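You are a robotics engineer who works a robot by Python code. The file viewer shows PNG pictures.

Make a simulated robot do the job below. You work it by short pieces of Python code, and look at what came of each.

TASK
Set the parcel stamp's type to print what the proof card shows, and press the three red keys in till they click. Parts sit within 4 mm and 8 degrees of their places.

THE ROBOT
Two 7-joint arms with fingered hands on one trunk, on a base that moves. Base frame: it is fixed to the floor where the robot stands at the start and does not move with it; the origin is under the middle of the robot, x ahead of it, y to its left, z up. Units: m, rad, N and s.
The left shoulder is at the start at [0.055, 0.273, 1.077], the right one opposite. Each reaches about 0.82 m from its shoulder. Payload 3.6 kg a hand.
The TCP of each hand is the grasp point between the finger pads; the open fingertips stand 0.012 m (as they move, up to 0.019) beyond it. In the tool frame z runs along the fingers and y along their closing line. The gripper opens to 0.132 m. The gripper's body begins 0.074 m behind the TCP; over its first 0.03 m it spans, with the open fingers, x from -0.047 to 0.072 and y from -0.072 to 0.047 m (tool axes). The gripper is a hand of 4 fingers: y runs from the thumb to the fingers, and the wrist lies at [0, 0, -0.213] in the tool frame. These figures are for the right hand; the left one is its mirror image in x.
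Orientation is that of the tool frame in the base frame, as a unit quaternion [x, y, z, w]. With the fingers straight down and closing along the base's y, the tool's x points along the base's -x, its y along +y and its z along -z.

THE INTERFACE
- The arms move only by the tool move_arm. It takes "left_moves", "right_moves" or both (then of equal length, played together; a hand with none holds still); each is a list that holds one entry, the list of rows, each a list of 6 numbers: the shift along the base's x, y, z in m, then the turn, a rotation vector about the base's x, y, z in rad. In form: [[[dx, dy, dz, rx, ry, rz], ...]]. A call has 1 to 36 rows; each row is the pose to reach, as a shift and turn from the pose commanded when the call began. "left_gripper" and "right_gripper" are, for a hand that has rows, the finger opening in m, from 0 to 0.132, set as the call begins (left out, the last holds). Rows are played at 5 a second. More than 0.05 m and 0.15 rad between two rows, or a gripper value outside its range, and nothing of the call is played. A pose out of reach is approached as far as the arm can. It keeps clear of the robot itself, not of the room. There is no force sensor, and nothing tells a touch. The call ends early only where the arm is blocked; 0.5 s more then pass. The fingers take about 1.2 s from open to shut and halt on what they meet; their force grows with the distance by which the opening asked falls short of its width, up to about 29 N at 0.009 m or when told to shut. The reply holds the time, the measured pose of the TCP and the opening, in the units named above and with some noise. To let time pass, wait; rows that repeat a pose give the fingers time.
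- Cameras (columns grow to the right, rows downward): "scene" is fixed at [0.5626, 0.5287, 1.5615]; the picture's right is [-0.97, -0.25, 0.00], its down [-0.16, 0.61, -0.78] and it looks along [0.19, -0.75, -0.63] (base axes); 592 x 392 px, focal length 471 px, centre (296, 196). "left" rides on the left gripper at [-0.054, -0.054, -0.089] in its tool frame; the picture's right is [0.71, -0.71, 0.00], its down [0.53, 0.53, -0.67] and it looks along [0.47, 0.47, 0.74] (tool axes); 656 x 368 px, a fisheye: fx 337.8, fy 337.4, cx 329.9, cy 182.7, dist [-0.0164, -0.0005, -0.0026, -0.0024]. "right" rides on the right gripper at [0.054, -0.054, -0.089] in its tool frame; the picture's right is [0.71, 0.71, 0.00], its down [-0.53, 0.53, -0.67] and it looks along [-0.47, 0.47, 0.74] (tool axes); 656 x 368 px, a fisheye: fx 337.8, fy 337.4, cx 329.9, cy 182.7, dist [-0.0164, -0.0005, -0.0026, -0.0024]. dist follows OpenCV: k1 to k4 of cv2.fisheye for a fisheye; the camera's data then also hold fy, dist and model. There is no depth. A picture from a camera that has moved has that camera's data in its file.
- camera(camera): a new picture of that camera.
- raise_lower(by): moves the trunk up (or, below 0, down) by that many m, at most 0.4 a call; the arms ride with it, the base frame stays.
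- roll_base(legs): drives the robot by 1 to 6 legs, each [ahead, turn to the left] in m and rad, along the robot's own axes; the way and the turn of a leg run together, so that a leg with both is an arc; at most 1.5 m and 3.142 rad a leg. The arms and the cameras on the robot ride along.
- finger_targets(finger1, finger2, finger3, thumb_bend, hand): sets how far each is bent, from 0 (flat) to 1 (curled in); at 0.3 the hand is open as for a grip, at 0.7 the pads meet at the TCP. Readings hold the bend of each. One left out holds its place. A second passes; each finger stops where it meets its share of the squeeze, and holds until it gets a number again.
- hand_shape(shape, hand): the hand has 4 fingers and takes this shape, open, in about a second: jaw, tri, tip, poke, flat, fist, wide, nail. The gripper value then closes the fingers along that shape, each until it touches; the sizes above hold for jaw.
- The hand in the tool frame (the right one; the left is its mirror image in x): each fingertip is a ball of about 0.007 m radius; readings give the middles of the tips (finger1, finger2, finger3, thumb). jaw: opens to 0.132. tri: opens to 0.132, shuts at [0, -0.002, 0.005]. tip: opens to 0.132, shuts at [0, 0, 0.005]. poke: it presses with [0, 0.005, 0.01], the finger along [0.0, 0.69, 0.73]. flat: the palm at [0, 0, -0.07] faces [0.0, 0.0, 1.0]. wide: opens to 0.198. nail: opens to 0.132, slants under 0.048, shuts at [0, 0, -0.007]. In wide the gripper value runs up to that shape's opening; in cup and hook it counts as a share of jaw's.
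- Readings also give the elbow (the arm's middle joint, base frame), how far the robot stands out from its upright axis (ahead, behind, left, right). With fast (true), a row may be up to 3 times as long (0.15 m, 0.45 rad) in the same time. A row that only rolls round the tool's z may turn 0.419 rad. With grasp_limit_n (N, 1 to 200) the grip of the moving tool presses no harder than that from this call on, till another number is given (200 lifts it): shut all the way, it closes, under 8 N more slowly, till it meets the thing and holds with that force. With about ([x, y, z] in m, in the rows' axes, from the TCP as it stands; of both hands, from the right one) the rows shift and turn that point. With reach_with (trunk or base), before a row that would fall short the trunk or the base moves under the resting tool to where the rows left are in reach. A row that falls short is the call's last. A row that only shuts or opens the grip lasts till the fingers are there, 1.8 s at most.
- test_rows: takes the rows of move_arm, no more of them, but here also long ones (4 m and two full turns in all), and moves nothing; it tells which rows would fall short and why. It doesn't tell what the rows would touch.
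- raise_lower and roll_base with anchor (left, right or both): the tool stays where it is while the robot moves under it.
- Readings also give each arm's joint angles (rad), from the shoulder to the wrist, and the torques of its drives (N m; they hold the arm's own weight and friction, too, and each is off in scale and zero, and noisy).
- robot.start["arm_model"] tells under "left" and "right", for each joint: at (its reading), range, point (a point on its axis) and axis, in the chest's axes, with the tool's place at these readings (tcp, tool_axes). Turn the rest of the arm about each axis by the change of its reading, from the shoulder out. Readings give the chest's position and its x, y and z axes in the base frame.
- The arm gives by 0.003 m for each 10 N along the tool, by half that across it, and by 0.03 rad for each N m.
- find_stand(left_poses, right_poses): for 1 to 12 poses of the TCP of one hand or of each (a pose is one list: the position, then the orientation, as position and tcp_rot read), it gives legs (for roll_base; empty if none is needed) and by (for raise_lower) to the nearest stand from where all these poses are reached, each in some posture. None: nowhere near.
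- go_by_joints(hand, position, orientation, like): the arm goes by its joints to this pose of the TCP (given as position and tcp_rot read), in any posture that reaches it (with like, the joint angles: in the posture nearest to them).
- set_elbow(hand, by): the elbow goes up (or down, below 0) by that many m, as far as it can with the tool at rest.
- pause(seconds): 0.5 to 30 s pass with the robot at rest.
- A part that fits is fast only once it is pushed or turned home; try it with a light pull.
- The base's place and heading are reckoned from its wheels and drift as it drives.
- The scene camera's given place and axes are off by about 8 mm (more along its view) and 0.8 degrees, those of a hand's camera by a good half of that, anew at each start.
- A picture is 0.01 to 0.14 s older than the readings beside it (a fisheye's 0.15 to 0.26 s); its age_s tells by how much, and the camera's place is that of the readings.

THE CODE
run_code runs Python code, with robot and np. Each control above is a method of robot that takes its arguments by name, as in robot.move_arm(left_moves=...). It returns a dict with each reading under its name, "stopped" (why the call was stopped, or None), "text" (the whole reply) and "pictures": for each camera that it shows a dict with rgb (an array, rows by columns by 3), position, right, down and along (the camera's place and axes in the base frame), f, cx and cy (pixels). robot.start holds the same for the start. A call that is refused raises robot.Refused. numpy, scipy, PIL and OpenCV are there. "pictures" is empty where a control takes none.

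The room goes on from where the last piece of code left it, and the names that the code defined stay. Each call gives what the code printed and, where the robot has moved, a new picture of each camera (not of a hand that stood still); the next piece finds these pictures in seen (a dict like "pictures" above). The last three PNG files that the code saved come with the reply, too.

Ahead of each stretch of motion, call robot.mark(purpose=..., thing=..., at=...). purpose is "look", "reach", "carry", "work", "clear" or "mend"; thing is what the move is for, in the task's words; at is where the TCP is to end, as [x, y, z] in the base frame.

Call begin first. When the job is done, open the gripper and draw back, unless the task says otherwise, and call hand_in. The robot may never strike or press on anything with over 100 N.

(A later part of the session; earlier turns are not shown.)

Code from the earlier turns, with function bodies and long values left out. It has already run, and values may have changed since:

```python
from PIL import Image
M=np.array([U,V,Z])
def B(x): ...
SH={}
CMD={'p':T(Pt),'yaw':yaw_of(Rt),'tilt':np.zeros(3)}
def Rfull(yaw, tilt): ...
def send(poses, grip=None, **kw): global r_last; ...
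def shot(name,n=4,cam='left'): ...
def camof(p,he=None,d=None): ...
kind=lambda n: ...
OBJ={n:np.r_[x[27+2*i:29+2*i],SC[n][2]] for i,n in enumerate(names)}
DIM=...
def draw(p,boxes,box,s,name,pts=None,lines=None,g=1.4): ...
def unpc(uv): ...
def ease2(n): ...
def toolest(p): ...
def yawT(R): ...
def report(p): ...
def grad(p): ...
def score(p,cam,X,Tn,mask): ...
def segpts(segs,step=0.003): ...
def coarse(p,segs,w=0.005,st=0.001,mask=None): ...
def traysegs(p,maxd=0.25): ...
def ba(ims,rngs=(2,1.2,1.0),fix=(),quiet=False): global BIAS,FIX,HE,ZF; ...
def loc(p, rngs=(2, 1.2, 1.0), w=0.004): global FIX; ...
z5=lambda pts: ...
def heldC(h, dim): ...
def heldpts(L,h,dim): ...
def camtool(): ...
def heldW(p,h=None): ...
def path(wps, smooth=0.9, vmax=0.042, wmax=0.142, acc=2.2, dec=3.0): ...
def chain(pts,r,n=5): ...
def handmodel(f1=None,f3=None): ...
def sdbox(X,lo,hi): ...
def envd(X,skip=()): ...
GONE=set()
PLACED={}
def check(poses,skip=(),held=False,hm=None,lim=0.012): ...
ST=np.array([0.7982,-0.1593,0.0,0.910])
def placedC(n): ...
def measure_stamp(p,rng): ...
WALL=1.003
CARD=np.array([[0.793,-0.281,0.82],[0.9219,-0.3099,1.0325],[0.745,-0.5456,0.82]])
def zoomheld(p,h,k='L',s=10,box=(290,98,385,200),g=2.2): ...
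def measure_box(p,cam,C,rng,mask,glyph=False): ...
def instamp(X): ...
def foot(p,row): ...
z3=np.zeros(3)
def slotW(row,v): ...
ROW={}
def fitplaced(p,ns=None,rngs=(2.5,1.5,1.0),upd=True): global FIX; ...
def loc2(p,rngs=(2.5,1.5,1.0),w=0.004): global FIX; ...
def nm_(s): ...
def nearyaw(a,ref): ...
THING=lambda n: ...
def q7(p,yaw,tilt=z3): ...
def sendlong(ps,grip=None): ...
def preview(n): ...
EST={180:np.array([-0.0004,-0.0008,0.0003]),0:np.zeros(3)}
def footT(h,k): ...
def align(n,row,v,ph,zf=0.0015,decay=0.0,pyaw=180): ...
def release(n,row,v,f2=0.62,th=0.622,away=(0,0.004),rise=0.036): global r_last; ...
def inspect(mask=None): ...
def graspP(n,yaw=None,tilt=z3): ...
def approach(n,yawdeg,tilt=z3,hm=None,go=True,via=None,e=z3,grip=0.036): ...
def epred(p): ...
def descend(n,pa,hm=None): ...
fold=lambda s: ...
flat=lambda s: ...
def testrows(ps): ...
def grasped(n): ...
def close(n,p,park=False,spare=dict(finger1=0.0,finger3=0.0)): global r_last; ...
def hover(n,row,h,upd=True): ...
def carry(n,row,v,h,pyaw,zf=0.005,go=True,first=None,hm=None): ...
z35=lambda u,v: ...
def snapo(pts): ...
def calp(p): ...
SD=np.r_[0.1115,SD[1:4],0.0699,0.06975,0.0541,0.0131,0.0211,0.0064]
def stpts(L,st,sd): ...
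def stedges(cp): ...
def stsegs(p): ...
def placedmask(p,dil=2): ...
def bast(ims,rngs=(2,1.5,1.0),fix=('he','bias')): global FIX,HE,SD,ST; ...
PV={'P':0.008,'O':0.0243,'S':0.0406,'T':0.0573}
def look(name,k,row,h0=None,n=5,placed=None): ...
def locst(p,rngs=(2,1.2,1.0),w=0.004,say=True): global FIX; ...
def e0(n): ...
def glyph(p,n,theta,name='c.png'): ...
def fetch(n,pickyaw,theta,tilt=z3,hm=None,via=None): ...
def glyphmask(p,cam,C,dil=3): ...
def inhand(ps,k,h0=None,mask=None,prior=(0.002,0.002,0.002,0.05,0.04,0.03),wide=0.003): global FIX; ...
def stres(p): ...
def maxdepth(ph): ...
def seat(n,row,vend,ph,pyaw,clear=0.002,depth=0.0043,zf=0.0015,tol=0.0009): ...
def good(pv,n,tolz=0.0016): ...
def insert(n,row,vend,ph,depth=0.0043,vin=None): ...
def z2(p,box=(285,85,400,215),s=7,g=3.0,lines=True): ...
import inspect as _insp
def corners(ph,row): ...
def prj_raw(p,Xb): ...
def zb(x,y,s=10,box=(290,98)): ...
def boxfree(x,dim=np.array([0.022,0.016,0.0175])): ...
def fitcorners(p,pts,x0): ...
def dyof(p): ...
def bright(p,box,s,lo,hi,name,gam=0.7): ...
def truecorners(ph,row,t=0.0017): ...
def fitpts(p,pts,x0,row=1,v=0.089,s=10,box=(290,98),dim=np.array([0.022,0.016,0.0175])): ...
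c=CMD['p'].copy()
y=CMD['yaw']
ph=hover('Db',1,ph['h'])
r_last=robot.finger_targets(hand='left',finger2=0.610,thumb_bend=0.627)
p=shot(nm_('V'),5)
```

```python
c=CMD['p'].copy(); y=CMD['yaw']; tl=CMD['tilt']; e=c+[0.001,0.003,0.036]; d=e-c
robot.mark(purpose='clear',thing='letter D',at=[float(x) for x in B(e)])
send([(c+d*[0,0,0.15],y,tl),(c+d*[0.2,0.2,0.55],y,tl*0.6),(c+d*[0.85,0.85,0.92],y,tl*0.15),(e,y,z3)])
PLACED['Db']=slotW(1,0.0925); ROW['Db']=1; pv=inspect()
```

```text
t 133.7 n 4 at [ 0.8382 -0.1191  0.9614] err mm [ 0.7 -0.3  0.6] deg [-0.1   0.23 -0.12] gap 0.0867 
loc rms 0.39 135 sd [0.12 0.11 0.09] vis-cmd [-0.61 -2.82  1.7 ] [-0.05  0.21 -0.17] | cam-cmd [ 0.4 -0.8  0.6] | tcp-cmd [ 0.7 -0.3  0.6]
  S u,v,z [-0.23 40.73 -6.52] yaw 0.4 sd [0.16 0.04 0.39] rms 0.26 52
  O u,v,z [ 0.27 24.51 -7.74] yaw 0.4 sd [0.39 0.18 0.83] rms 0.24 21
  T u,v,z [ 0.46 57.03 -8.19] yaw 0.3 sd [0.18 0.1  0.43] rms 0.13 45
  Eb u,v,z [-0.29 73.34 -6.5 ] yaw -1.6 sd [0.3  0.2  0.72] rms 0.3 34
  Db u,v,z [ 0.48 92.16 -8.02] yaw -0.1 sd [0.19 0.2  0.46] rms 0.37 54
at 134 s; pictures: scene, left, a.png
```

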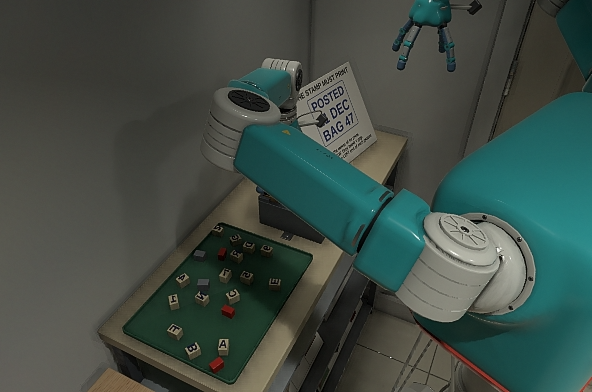

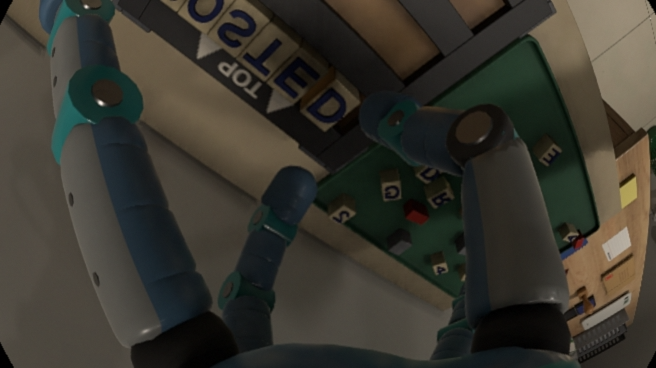

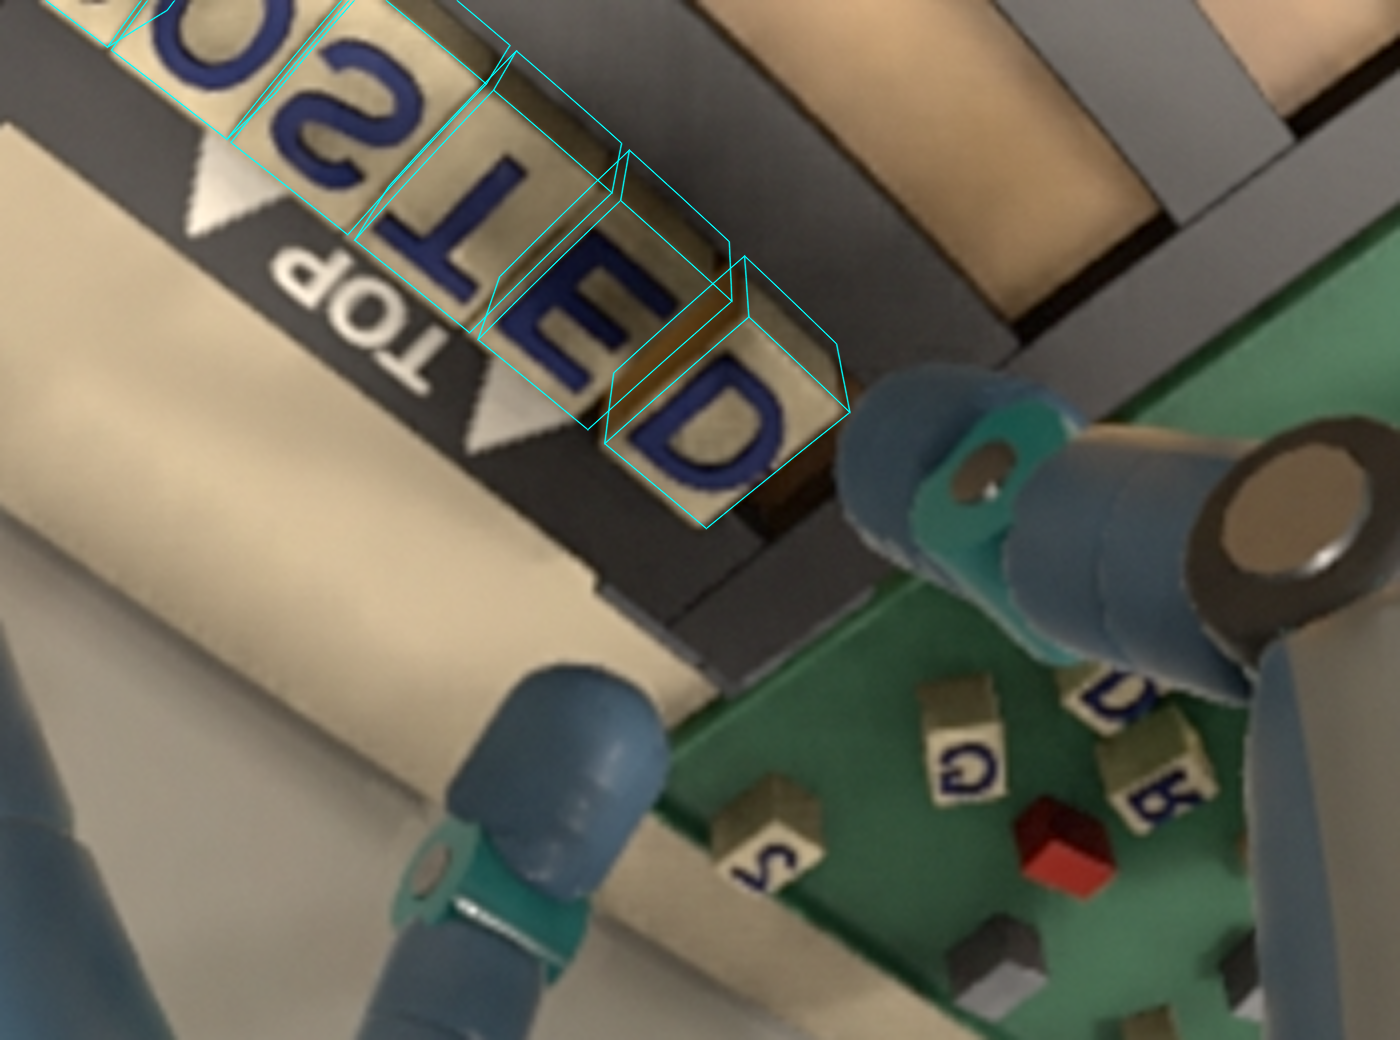

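```python
PV['Db']=good(pv,'Db'); PLACED['Eb']=slotW(1,0.073)
prev=None
for k,p_ in SH.items():
    if k[0] in 'HV' and 'd' in p_ and np.any(p_['d']!=0):
        P_,R_=toolest(p_); c=p_['cmd']
        print(k,'yaw',round(float(np.degrees(c['yaw']))),'at',np.round((instamp(c['p'])+[0,SD[0]/2,0])*1e3),'move',np.round((c['p']-prev)*1e3,1) if prev is not None else '','e',np.round((P_-c['p'])*1e3,1),'camread',np.round((p_['t0'][0]-c['p'])*1e3,1),'vis-cam',np.round(p_['d'][:3]*1e3,1))
        prev=c['p']
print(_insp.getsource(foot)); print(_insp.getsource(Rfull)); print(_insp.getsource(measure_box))
```

```text
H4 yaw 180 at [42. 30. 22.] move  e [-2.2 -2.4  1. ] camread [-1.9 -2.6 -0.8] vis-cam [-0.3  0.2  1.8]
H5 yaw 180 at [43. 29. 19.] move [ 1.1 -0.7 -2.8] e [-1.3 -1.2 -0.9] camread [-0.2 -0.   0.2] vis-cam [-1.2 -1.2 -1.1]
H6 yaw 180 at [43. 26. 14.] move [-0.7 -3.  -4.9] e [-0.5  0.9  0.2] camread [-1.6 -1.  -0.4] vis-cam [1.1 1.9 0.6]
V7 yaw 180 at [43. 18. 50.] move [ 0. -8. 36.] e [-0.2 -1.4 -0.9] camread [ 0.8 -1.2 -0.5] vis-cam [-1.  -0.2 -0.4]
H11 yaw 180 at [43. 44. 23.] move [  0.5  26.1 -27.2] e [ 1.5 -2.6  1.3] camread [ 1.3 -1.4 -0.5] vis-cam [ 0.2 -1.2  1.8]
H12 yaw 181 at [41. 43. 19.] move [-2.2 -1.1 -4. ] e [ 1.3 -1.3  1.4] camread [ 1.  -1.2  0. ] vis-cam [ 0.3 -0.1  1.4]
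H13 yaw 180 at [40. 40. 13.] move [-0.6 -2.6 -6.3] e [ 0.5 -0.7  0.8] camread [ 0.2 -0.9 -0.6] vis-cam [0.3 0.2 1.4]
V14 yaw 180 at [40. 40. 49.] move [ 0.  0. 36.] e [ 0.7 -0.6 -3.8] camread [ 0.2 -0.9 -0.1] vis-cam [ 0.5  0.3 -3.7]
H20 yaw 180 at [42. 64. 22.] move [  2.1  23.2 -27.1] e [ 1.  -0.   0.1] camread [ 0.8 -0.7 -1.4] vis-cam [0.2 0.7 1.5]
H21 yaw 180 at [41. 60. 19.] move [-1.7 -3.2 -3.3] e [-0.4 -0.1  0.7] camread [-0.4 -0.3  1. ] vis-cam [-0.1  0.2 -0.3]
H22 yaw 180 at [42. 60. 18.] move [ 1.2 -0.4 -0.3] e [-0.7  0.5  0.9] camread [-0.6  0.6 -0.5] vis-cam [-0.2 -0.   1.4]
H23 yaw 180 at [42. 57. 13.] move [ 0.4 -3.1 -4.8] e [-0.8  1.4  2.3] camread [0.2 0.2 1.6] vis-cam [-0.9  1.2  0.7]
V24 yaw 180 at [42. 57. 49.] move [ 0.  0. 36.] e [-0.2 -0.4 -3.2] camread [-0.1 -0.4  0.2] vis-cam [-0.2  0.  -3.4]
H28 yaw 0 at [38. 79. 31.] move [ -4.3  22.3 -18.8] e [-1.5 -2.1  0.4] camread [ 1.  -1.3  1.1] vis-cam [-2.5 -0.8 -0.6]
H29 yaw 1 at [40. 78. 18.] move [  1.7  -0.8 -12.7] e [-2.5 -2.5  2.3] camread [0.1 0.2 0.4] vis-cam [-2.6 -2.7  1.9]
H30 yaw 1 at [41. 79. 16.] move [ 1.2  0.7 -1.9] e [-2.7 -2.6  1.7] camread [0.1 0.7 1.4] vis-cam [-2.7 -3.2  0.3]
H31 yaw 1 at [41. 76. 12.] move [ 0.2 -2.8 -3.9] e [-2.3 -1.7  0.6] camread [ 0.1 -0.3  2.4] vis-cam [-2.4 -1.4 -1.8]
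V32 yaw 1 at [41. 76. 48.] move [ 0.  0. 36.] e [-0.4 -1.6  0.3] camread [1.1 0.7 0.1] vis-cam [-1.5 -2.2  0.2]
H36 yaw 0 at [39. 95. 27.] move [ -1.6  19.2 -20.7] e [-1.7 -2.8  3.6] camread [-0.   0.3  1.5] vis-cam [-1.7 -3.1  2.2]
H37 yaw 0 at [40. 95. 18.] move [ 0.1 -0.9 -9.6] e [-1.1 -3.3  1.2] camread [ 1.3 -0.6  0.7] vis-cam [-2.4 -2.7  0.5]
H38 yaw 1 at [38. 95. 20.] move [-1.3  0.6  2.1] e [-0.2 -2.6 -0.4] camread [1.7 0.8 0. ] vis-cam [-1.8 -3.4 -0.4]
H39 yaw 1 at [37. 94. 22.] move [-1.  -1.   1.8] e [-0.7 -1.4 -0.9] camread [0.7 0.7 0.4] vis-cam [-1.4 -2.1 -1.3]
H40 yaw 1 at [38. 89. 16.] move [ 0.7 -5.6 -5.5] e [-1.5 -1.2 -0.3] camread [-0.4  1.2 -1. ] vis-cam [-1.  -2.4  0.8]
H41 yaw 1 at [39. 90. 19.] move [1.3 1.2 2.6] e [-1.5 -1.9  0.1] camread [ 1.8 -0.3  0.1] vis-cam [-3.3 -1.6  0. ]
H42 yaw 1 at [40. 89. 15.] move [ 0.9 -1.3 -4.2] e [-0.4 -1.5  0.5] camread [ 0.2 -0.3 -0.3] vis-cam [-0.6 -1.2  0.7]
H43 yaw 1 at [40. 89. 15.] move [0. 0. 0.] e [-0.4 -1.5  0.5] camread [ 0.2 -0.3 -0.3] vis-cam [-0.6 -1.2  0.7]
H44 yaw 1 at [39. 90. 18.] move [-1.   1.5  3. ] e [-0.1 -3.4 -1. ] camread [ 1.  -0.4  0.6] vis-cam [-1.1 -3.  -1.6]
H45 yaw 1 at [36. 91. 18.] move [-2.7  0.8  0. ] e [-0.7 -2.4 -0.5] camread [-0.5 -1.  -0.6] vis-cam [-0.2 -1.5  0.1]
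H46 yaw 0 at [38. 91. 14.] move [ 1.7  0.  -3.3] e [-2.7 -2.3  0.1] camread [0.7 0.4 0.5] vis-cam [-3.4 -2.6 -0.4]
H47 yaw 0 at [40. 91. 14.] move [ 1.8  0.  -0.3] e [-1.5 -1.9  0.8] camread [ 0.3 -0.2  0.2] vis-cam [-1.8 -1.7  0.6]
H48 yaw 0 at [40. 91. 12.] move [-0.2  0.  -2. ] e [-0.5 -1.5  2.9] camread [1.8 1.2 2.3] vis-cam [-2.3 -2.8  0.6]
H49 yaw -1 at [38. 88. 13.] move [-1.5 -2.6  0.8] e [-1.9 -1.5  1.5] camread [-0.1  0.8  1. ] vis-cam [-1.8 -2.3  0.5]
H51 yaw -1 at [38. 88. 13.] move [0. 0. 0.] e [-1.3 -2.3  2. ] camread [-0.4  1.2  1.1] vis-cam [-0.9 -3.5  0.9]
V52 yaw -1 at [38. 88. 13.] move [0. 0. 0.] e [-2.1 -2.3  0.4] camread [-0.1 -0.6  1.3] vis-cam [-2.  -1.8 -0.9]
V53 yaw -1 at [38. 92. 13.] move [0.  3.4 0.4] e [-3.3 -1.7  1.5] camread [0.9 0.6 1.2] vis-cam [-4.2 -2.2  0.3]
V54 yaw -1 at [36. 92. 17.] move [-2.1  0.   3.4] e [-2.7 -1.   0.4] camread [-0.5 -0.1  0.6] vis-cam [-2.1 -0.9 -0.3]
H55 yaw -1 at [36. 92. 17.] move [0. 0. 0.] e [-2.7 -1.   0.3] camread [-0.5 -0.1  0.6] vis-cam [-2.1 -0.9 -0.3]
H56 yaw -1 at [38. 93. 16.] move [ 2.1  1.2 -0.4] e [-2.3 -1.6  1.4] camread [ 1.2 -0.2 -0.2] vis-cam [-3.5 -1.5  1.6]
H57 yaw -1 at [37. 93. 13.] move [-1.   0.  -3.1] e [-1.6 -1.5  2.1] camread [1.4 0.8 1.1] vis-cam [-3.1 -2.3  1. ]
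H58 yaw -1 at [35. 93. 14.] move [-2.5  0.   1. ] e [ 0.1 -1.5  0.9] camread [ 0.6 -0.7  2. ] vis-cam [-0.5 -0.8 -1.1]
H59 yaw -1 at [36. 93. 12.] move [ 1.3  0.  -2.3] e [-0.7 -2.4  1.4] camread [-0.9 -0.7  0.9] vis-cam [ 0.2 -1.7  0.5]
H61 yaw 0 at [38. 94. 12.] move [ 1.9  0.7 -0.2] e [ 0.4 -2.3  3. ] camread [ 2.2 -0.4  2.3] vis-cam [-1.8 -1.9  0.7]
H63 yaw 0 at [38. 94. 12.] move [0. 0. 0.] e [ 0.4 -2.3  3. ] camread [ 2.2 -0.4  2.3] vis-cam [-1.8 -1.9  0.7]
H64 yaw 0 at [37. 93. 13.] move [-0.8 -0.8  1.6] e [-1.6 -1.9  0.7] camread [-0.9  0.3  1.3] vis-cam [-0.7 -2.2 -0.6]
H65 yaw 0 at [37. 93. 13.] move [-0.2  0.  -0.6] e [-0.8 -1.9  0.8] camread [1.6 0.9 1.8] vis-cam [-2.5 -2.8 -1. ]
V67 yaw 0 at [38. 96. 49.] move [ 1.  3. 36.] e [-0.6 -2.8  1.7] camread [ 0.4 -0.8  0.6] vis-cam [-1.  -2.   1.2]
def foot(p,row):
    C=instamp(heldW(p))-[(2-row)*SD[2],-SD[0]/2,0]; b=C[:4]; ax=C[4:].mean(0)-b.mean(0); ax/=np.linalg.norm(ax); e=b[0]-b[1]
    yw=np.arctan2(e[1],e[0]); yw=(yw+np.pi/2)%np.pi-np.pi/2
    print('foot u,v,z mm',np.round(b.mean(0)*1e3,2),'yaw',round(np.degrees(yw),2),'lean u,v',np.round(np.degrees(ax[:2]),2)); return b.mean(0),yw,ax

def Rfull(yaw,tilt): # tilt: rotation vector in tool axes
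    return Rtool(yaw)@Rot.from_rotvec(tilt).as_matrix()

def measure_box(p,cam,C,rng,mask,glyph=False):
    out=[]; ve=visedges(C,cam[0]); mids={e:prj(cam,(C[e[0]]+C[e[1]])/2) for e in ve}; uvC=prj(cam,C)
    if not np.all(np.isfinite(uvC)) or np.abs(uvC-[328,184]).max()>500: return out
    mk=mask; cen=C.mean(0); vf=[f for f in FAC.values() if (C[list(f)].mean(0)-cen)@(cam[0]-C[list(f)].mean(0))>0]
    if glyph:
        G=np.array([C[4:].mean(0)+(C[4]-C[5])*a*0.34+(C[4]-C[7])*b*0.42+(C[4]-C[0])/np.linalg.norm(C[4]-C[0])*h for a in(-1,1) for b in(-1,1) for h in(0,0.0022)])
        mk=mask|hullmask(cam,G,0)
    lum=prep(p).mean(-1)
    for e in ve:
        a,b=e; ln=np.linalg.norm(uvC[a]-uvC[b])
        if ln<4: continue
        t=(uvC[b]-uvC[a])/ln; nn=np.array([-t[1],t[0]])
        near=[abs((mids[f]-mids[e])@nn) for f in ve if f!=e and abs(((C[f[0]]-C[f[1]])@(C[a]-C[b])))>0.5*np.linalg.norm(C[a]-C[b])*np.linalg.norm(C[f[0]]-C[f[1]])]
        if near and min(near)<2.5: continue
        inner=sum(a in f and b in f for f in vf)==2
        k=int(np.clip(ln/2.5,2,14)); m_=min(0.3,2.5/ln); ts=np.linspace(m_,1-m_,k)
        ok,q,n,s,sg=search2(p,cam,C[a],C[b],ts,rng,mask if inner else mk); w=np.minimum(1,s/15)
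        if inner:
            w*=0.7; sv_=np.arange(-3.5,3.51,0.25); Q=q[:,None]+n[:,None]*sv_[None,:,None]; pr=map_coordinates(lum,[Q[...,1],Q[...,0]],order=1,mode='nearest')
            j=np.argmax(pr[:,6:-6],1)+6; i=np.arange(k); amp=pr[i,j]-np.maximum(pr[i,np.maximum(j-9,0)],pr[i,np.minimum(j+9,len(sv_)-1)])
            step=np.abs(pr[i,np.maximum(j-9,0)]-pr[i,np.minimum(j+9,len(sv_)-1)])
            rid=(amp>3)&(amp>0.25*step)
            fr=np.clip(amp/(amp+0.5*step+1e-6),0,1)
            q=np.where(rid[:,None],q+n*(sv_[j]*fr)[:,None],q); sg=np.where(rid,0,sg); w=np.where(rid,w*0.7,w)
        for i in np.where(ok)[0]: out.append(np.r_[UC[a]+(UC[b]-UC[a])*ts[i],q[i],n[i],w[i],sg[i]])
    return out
at 134 s; pictures: none, as the robot has not moved
```

```python
def handmodel2(f1=None,f3=None,ty=0.0195):
    sp=lambda s:[(s*0.04,0,-0.082),(s*0.075,0,-0.046),(s*0.098,0,-0.012)]
    H={'f1':chain(f1 or sp(-1),0.0085),'f3':chain(f3 or sp(1),0.0085),'f2':chain([(0,0.04,-0.082),(0,0.046,-0.033),(0,ty,0.005)],0.0083),'th':chain([(0,-0.04,-0.082),(0,-0.046,-0.033),(0,-ty,0.005)],0.0083),
       'palm':[(np.array([0,0,-0.105]),0.052)],'cam':[(np.array([-0.056,-0.054,-0.095]),0.024),(np.array([-0.05,-0.05,-0.12]),0.015)],'wrist':[(np.array([0,0,-0.213]),0.068)]}
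    return [k for k in H for _ in H[k]],np.array([c for k in H for c,_ in H[k]]),np.array([r for k in H for _,r in H[k]])
HG=handmodel2()
TRUE={'L':np.array([0.022,0.016,0.0174]),'b':np.array([0.022,0.016,0.0174]),'k':np.array([0.022,0.0128,0.017])}
def toW(row,x):
    s=slotW(row,x[1]); return np.array([s[0]+x[0],s[1],ST[3]+x[2]])
def toG(row,X): return instamp(X)-[(2-row)*SD[2],-SD[0]/2,0]
def trueh(h,t):
    c=camtool()[0]; d=c-heldC(h,DIM['L']).mean(0); g=h.copy(); g[:3]+=d/abs(d[2])*t; return g
def lowT(h,k,s):   # near (-u) bottom edge in the tool frame; s=+1 when tool y points to -u
    C=heldC(h,TRUE[k])[:4]; i=np.argsort(-s*C[:,1]); return C[i[:2]].mean(0),C[i[2:]].mean(0)
sgn=lambda:1 if np.cos(CMD['yaw'])<0 else -1
def hov(n,row,h,t0=0.0012):
    k=kind(n); p,f,yw,ax=look(nm_('H'),k,row,h); p['f'],p['yw'],p['ax']=f,yw,ax
    dy=dyof(p); t=t0+np.clip(0.5*(dy-0.0013)/0.55,-0.001,0.001); p['ht']=trueh(p['h'],t); P_,R_=toolest(p)
    lo,hi=lowT(p['ht'],k,sgn()); p['lt']=lo; p['L']=toG(row,R_@lo+P_); p['Hi']=toG(row,R_@hi+P_)
    tp=np.array(r_last['left_fingertips'])[[1,3]]; p['tips']=toG(row,tp@R_.T+P_)
    print('dy',round(dy*1e3,2),'near edge',np.round(p['L']*1e3,2),'far edge',np.round(p['Hi']*1e3,2),'tips u,z',np.round(p['tips'][:,[0,2]].ravel()*1e3,1),'tq',np.round(r_last['left_joint torques'][:5],1))
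    p['fit']=fitplaced(p,[m for m in PLACED if np.linalg.norm(PLACED[m][:2]-CMD['p'][:2])<0.03]) if any(np.linalg.norm(PLACED[m][:2]-CMD['p'][:2])<0.03 for m in PLACED) else {}
    draw(p,[heldW(p)],(230,40,450,230),4.5,'a.png',None,stsegs(p),g=2); return p
def posesL(row,ph,spec,decay=0.0,dyaw=0.0,dty=0.0):
    # spec: (u,v,z of the near bottom edge, change of lean in rad); returns poses
    P_,R_=toolest(ph); c=ph['cmd']; Rc=M@Rfull(c['yaw'],c['tilt']); e=P_-c['p']; e=e+decay*(EST[180 if sgn()>0 else 0]-e); out=[]
    for u,v,z,dl in spec:
        tl=c['tilt']+[sgn()*dl,dty,0]; y=c['yaw']+dyaw; Rn=M@Rfull(y,tl)@Rc.T@R_
        out.append((toW(row,[u,v,z])-Rn@ph['lt']-e,y,tl))
    return out
EST[180]=np.array([0.0,-0.001,0.0007]); EST[0]=np.array([-0.0016,-0.0022,0.001])
LEAN=np.radians(11)
def carry2(n,row,v,h,pyaw,zf=0.004,go=True,first=None,hm=None,u=-0.009):
    k=kind(n); c=CMD['p']; y=CMD['yaw']; tl=CMD['tilt']; yaw=np.radians(pyaw)+ST[2]; s=1 if pyaw%360==180 else -1; was=n in GONE; GONE.add(n)
    h=h.copy(); h[3]=-tl[0]+(h[3]+tl[0])*0.3; tl2=tl+[s*LEAN,0,0]; R_=M@Rfull(yaw,tl2)
    tgt=toW(row,[u,v,zf])-R_@lowT(trueh(h,0.001),k,s)[0]-EST[pyaw%360]
    hi=tgt+[0,0.001,0.024]; m2=np.array([tgt[0],max(tgt[1],-0.17),0.965])
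    a=first or [(np.array([c[0],c[1],0.872]),y,tl)]; c=a[-1][0]
    m=np.array([c[0]+(tgt[0]-c[0])*(c[1]-0.035)/(c[1]-tgt[1]) if c[1]>0.035 else c[0],min(c[1],0.035),0.955])
    L=np.array([np.linalg.norm(m-c),np.linalg.norm(m2-m)]); fr=L[0]/L.sum(); wps=a+[(m,y+(yaw-y)*fr,tl+(tl2-tl)*fr)]
    ps=path(wps+[(m2,yaw,tl2),(hi,yaw,tl2),(tgt,yaw,tl2)],dec=4); near=check(ps,held=True,lim=0.006,hm=hm or HG)
    if not go:
        if not was: GONE.discard(n)
        return ps
    assert all(v_[2]>0.5 or (v_[1]==0) for v_ in near.values())
    robot.mark(purpose='carry',thing=THING(n),at=[float(x) for x in B(tgt-[0,0.004,0.007])])
    sendlong(ps); return hov(n,row,h)
ps=approach('2',-5,go=False,e=e0('2')); testrows(ps)
print(OBJ['2'],WALL,CARD)
```

```text
2 yaw -4.7 q7 -2.21
rows 10 near: {'wall': ('wrist', 9, -6.8)}
every row is in reach
left fingertips at the last pose, as now bent (base frame): [[0.896, -0.278, 0.872], [0.943, -0.189, 0.856], [0.95, -0.089, 0.873], [0.905, -0.178, 0.854]]
[ 0.9429 -0.0005 -0.0828] 1.003 [[ 0.793  -0.281   0.82  ]
 [ 0.9219 -0.3099  1.0325]
 [ 0.745  -0.5456  0.82  ]]
at 134 s; pictures: scene
```

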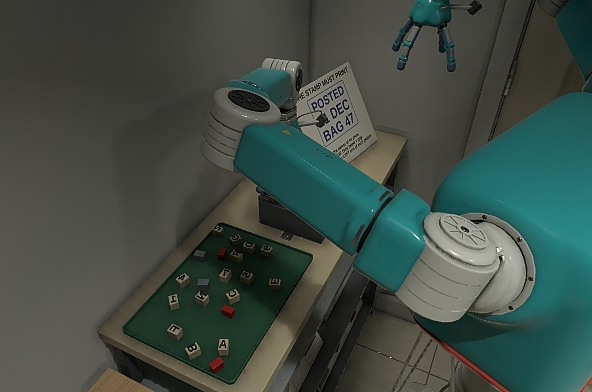

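```python
tl=np.array([np.radians(-3.5),0,0])
pa=approach('2',-5,tilt=tl,e=e0('2')+[-0.001,-0.001,0]); glyph(pa,'2',-5)
```

```text
2 yaw -4.7 q7 -2.21
rows 10 near: {'wall': ('wrist', 7, 5.5)}
t 135.9 n 10 at [0.9429 0.0004 0.863 ] err mm [ 0.4 -0.   1.1] deg [-0.18  0.22 -0.  ] gap 0.0346 
loc rms 0.26 578 moved {'2': [-0.4, 1.2, 7.6], 'b1': [1.0, -0.9, 0.6]}
vis-cmd [-0.59 -1.07  0.88] [-0.11  0.21  0.02] | cam-cmd [-0.2  0.8  1.4] | tcp-cmd [ 0.4 -0.   1.1]
2 [0.9425 0.0006] 2.8 pts 78 bend [0.04, 0.59, 0.05, 0.6]
at 136 s; pictures: scene, left, a.png, c.png
```

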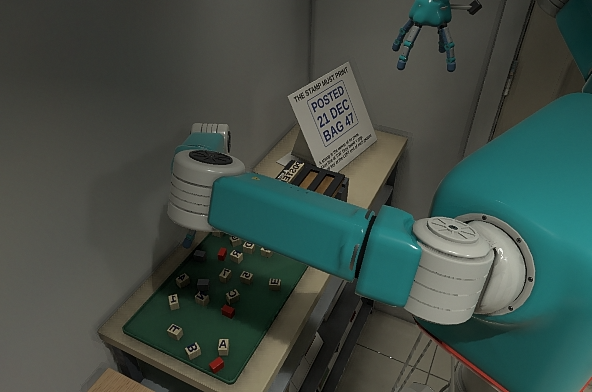

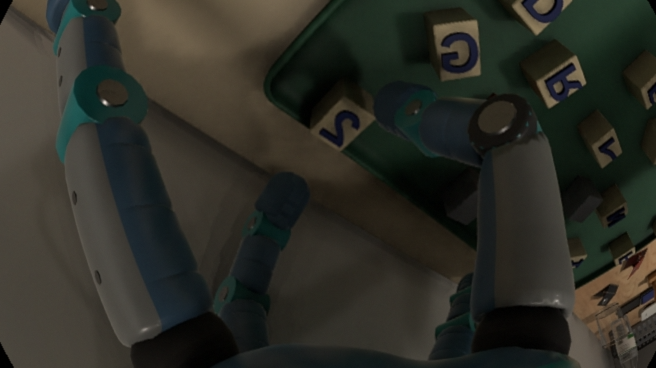

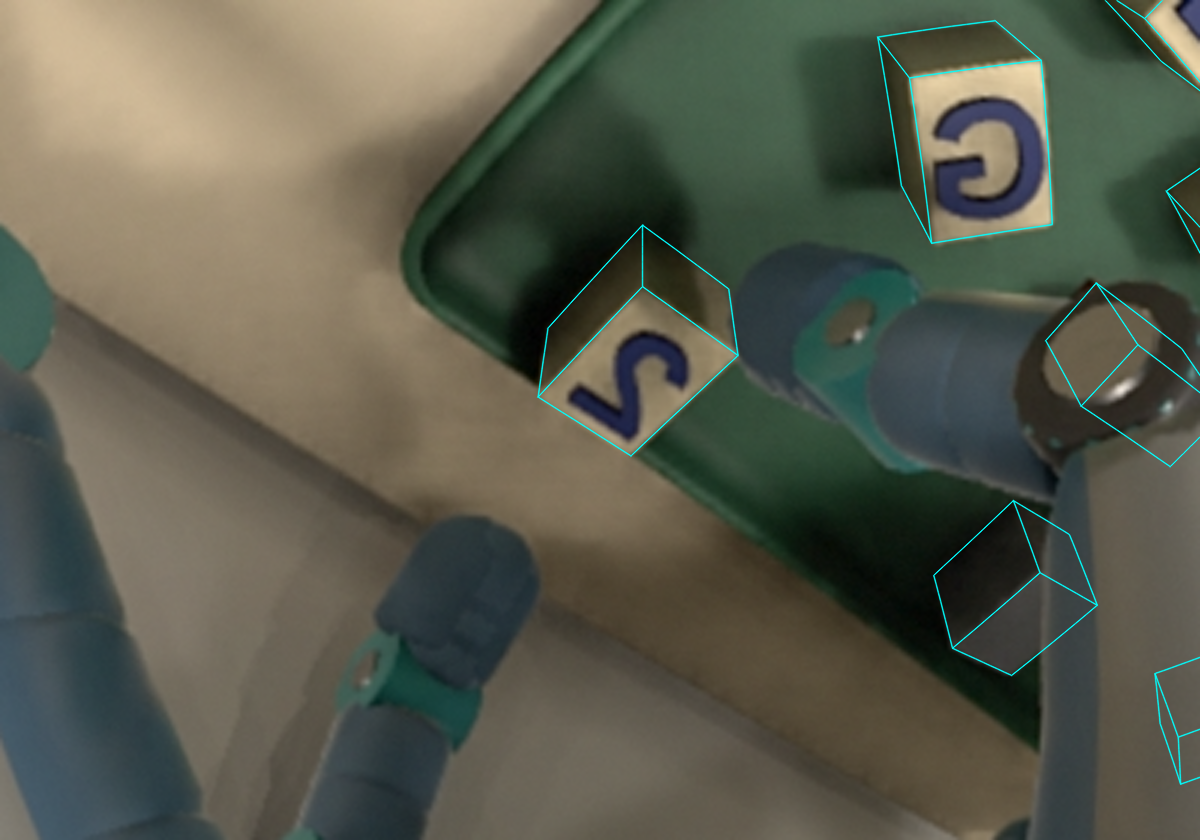

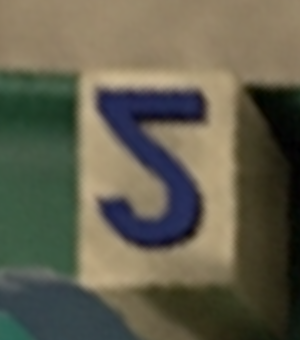

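```python
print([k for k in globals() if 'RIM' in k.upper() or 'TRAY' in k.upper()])
pd=descend('2',pa); print(r_last['left_fingertips'],np.round(r_last['left_joint torques'],1))
```

```text
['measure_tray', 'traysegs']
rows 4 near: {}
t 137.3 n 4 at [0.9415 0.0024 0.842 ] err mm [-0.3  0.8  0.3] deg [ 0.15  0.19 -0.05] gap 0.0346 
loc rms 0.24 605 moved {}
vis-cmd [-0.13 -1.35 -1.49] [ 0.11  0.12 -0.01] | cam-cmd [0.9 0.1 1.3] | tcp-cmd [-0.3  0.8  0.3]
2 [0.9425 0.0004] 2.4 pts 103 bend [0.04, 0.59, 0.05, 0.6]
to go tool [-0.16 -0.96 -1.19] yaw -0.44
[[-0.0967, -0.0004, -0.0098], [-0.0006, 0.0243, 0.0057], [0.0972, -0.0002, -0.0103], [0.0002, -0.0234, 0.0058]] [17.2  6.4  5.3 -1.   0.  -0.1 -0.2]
at 137 s; pictures: scene, left, a.png
```

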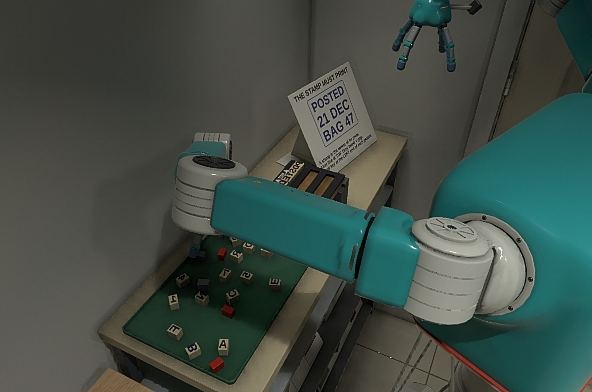

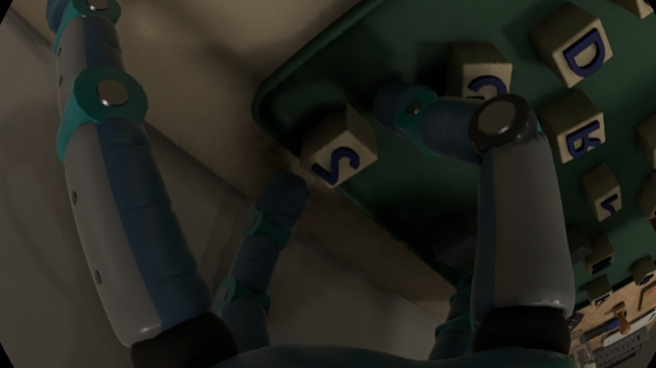

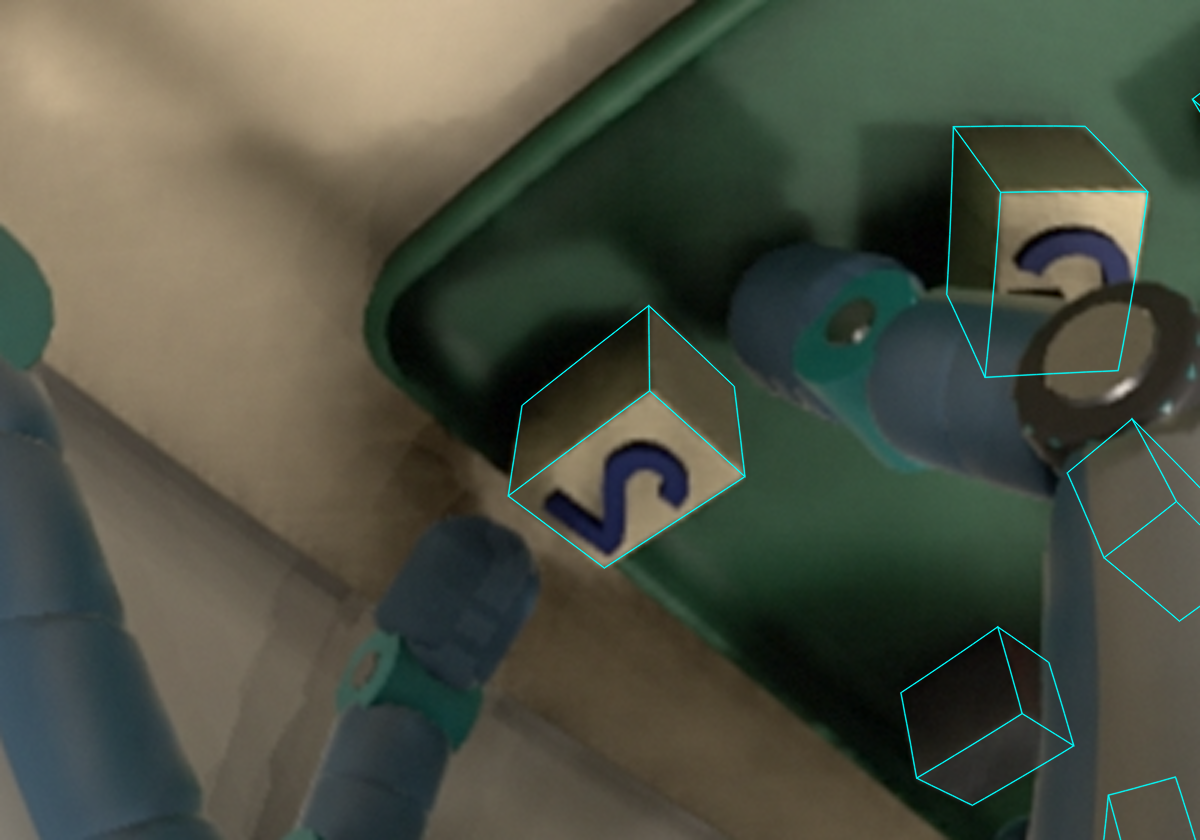

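```python
def close2(n,p,spare=dict(finger1=0.0,finger3=0.0)):
    global r_last
    tg=np.abs(p['tg']); okk=tg[0]<0.0018 and tg[1]<0.0015 and -0.0011<p['togo'][2]<0.0008; c=CMD['p']+p['togo']
    if not okk: send([(c,CMD['yaw'],CMD['tilt'])]*2)
    r_last=robot.finger_targets(hand='left',finger2=0.648,thumb_bend=0.652,**spare)
    print('tips',r_last['left_fingertips'],r_last['left_shape']); pg,h=grasped(n); print('dy',round(dyof(pg)*1e3,2))
    assert abs(h[0])<0.0035 and -0.002<h[2]<0.0036 and np.abs(h[3:]+CMD['tilt']).max()<0.09; return h
h=close2('2',pd)
ps=carry2('2',2,0.0125,h,180,go=False); testrows(ps)
```

```text
t 137.8 n 2 at [0.9416 0.0006 0.8422] err mm [ 0.9 -0.8 -0.7] deg [-0.01  0.17 -0.06] gap 0.0346 
tips [[-0.0991, -0.0001, -0.0119], [0.0002, 0.0165, 0.0052], [0.0983, 0.0, -0.0125], [0.0001, -0.0152, 0.005]] fingers
in hand mm [-0.4   1.98  2.45] deg [1.85 0.65 0.42] sd [0.19 0.2  0.33 0.48 0.38 0.36] rms 0.14 71
dy 1.25
rows 29 near: {'wall': ('f1', 8, -21.7), 'stamp': ('held', 28, 4.5)}
every row is in reach
left fingertips at the last pose, as now bent (base frame): [[0.762, -0.256, 0.947], [0.728, -0.35, 0.928], [0.723, -0.45, 0.947], [0.76, -0.356, 0.933]]
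at 139 s; pictures: scene, left, b.png
```

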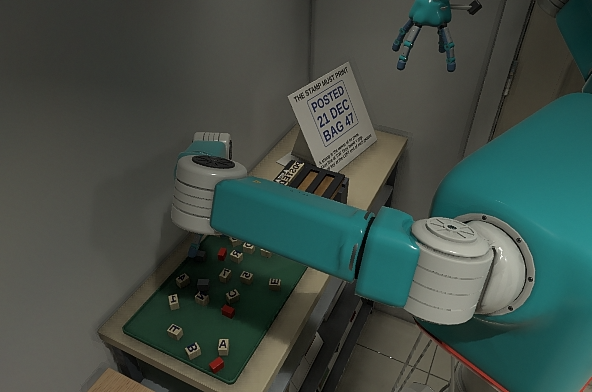

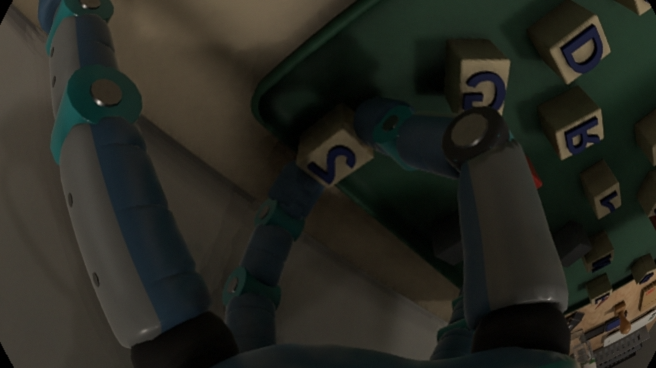

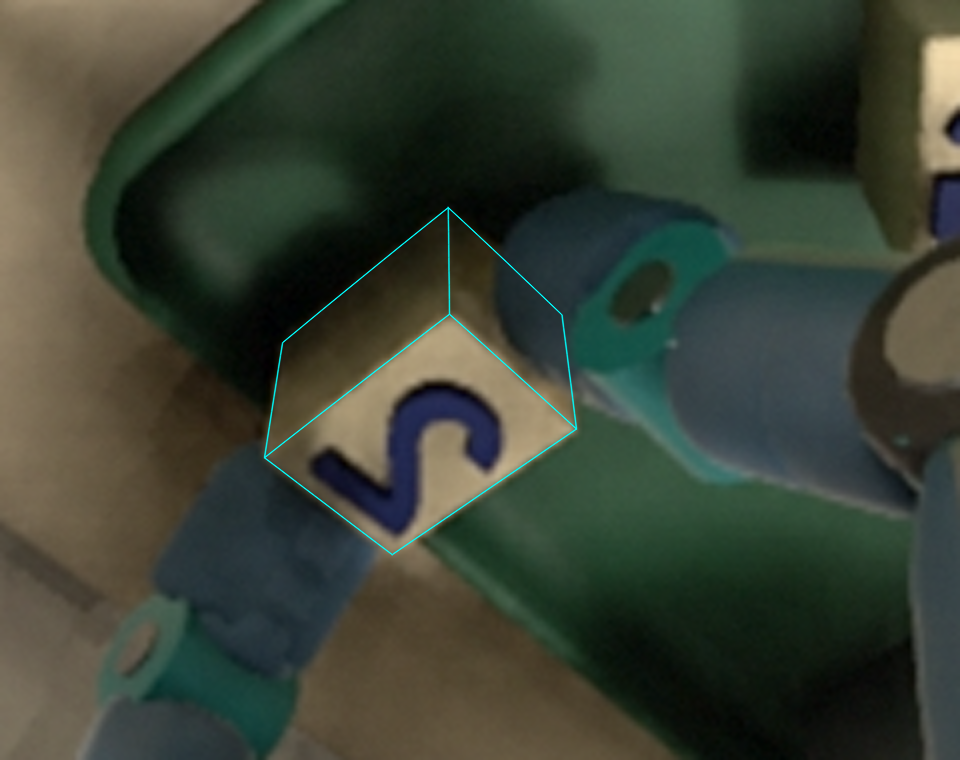

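```python
def carry2(n,row,v,h,pyaw,zf=0.004,go=True,via=None,hm=None,u=-0.009):
    k=kind(n); c=CMD['p']; y=CMD['yaw']; tl=CMD['tilt']; yaw=np.radians(pyaw)+ST[2]; s=1 if pyaw%360==180 else -1; was=n in GONE; GONE.add(n)
    h=h.copy(); h[3]=-tl[0]+(h[3]+tl[0])*0.5; tl2=np.array([s*LEAN-h[3],tl[1],0]); R_=M@Rfull(yaw,tl2)
    tgt=toW(row,[u,v,zf])-R_@lowT(trueh(h,0.001),k,s)[0]-EST[pyaw%360]
    hi=tgt+[0,0.001,0.024]; m2=np.array([tgt[0],max(tgt[1],-0.17),0.965])
    a=[(np.array([c[0],c[1],0.872]),y,tl)]
    if via: wps=a+[(np.array(w[:3]),np.radians(w[3]),tl+(tl2-tl)*w[4]) for w in via]
    else:
        c=a[-1][0]; m=np.array([c[0]+(tgt[0]-c[0])*(c[1]-0.035)/(c[1]-tgt[1]) if c[1]>0.035 else c[0],min(c[1],0.035),0.955])
        L=np.array([np.linalg.norm(m-c),np.linalg.norm(m2-m)]); fr=L[0]/L.sum(); wps=a+[(m,y+(yaw-y)*fr,tl+(tl2-tl)*fr)]
    ps=path(wps+[(m2,yaw,tl2),(hi,yaw,tl2),(tgt,yaw,tl2)],dec=4); near=check(ps,held=True,lim=0.006,hm=hm or HG)
    if not go or not all(v_[2]>0.5 or (v_[1]==0) for v_ in near.values()):
        if not was: GONE.discard(n)
        assert not go,'too near'
        return ps
    robot.mark(purpose='carry',thing=THING(n),at=[float(x) for x in B(tgt-[0,0.004,0.007])])
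    sendlong(ps); return hov(n,row,h)
ph=carry2('2',2,0.0125,h,180,via=[(0.915,-0.005,0.93,18,0.1),(0.865,-0.04,0.965,70,0.4)])
```

```text
rows 29 near: {'stamp': ('held', 28, 4.6)}
t 145.1 n 29 at [ 0.7991 -0.2018  0.9371] err mm [ 0.1 -0.1  0.7] deg [ 0.27 -0.05 -0.09] gap 0.0863 
in hand mm [-0.79  2.12  1.36] deg [1.49 0.95 0.42] sd [0.17 0.15 0.26 0.36 0.32 0.23] rms 0.24 77
loc rms 0.19 190 sd [0.06 0.21 0.08] vis-cmd [1.35 2.99 4.81] [ 0.24  0.1  -0.07] | cam-cmd [-0.1 -1.4  0.6] | tcp-cmd [ 0.1 -0.1  0.7]
foot u,v,z mm [ 2.1  16.24 10.28] yaw -0.52 lean u,v [-9.66  0.73]
dy 1.37 near edge [-8.28 17.01  9.64] far edge [13.4  16.81 13.35] tips u,z [-14.5  21.4  16.8  26.2] tq [16.6  7.3  4.  -2.4 -0.2]
at 145 s; pictures: scene, left, a.png
```

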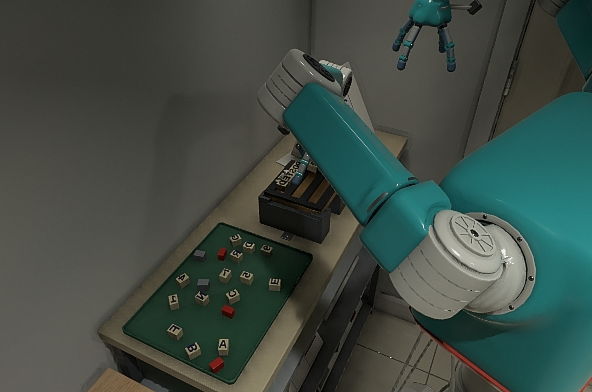

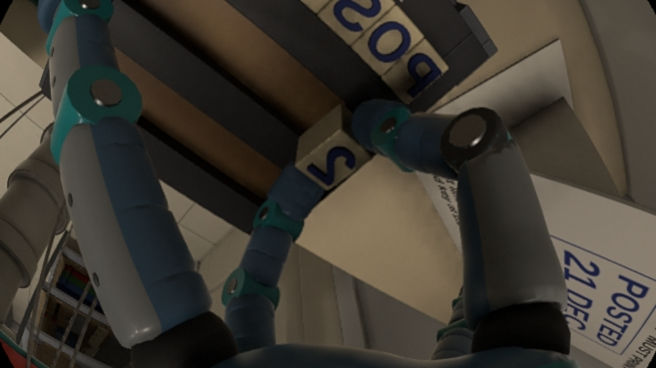

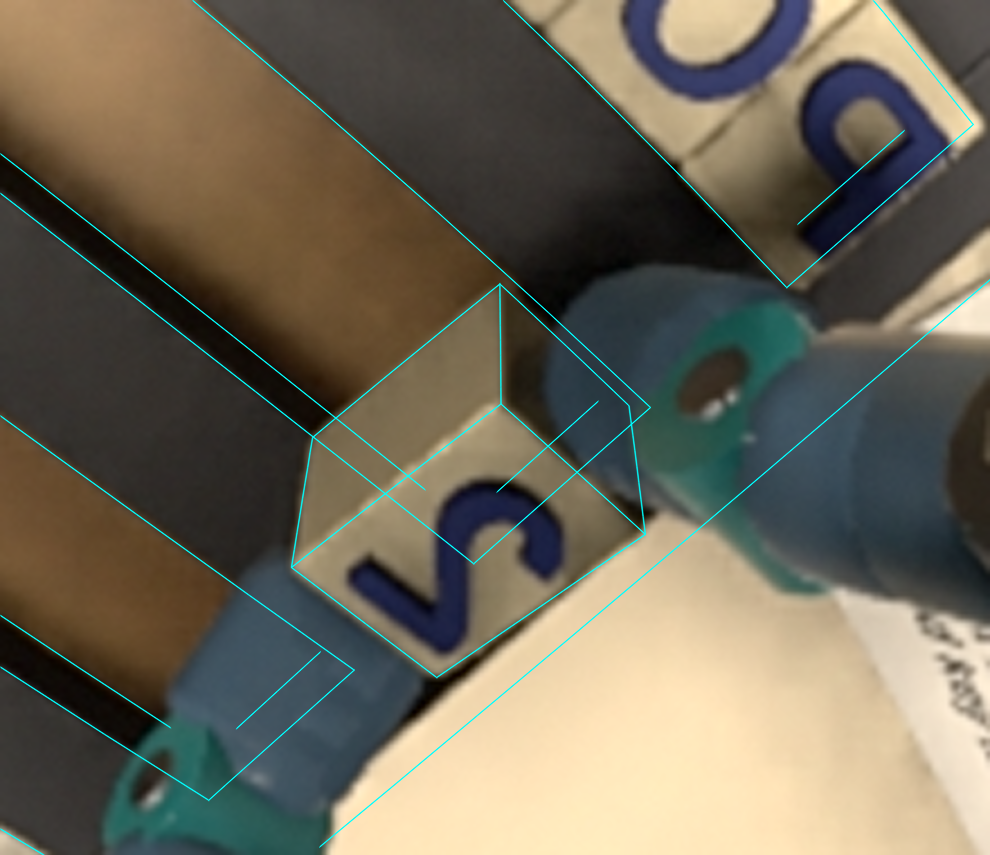

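```python
q=dict(ph); q['d']=np.zeros(6)
draw(q,[placedC(m) for m in PLACED],(100,0,560,300),2.6,'a.png',None,stsegs(q),g=2.2)
draw(ph,[placedC(m) for m in PLACED],(100,0,560,300),2.6,'b.png',None,stsegs(ph),g=2.2);
```

```text
at 145 s; pictures: a.png, b.png
```

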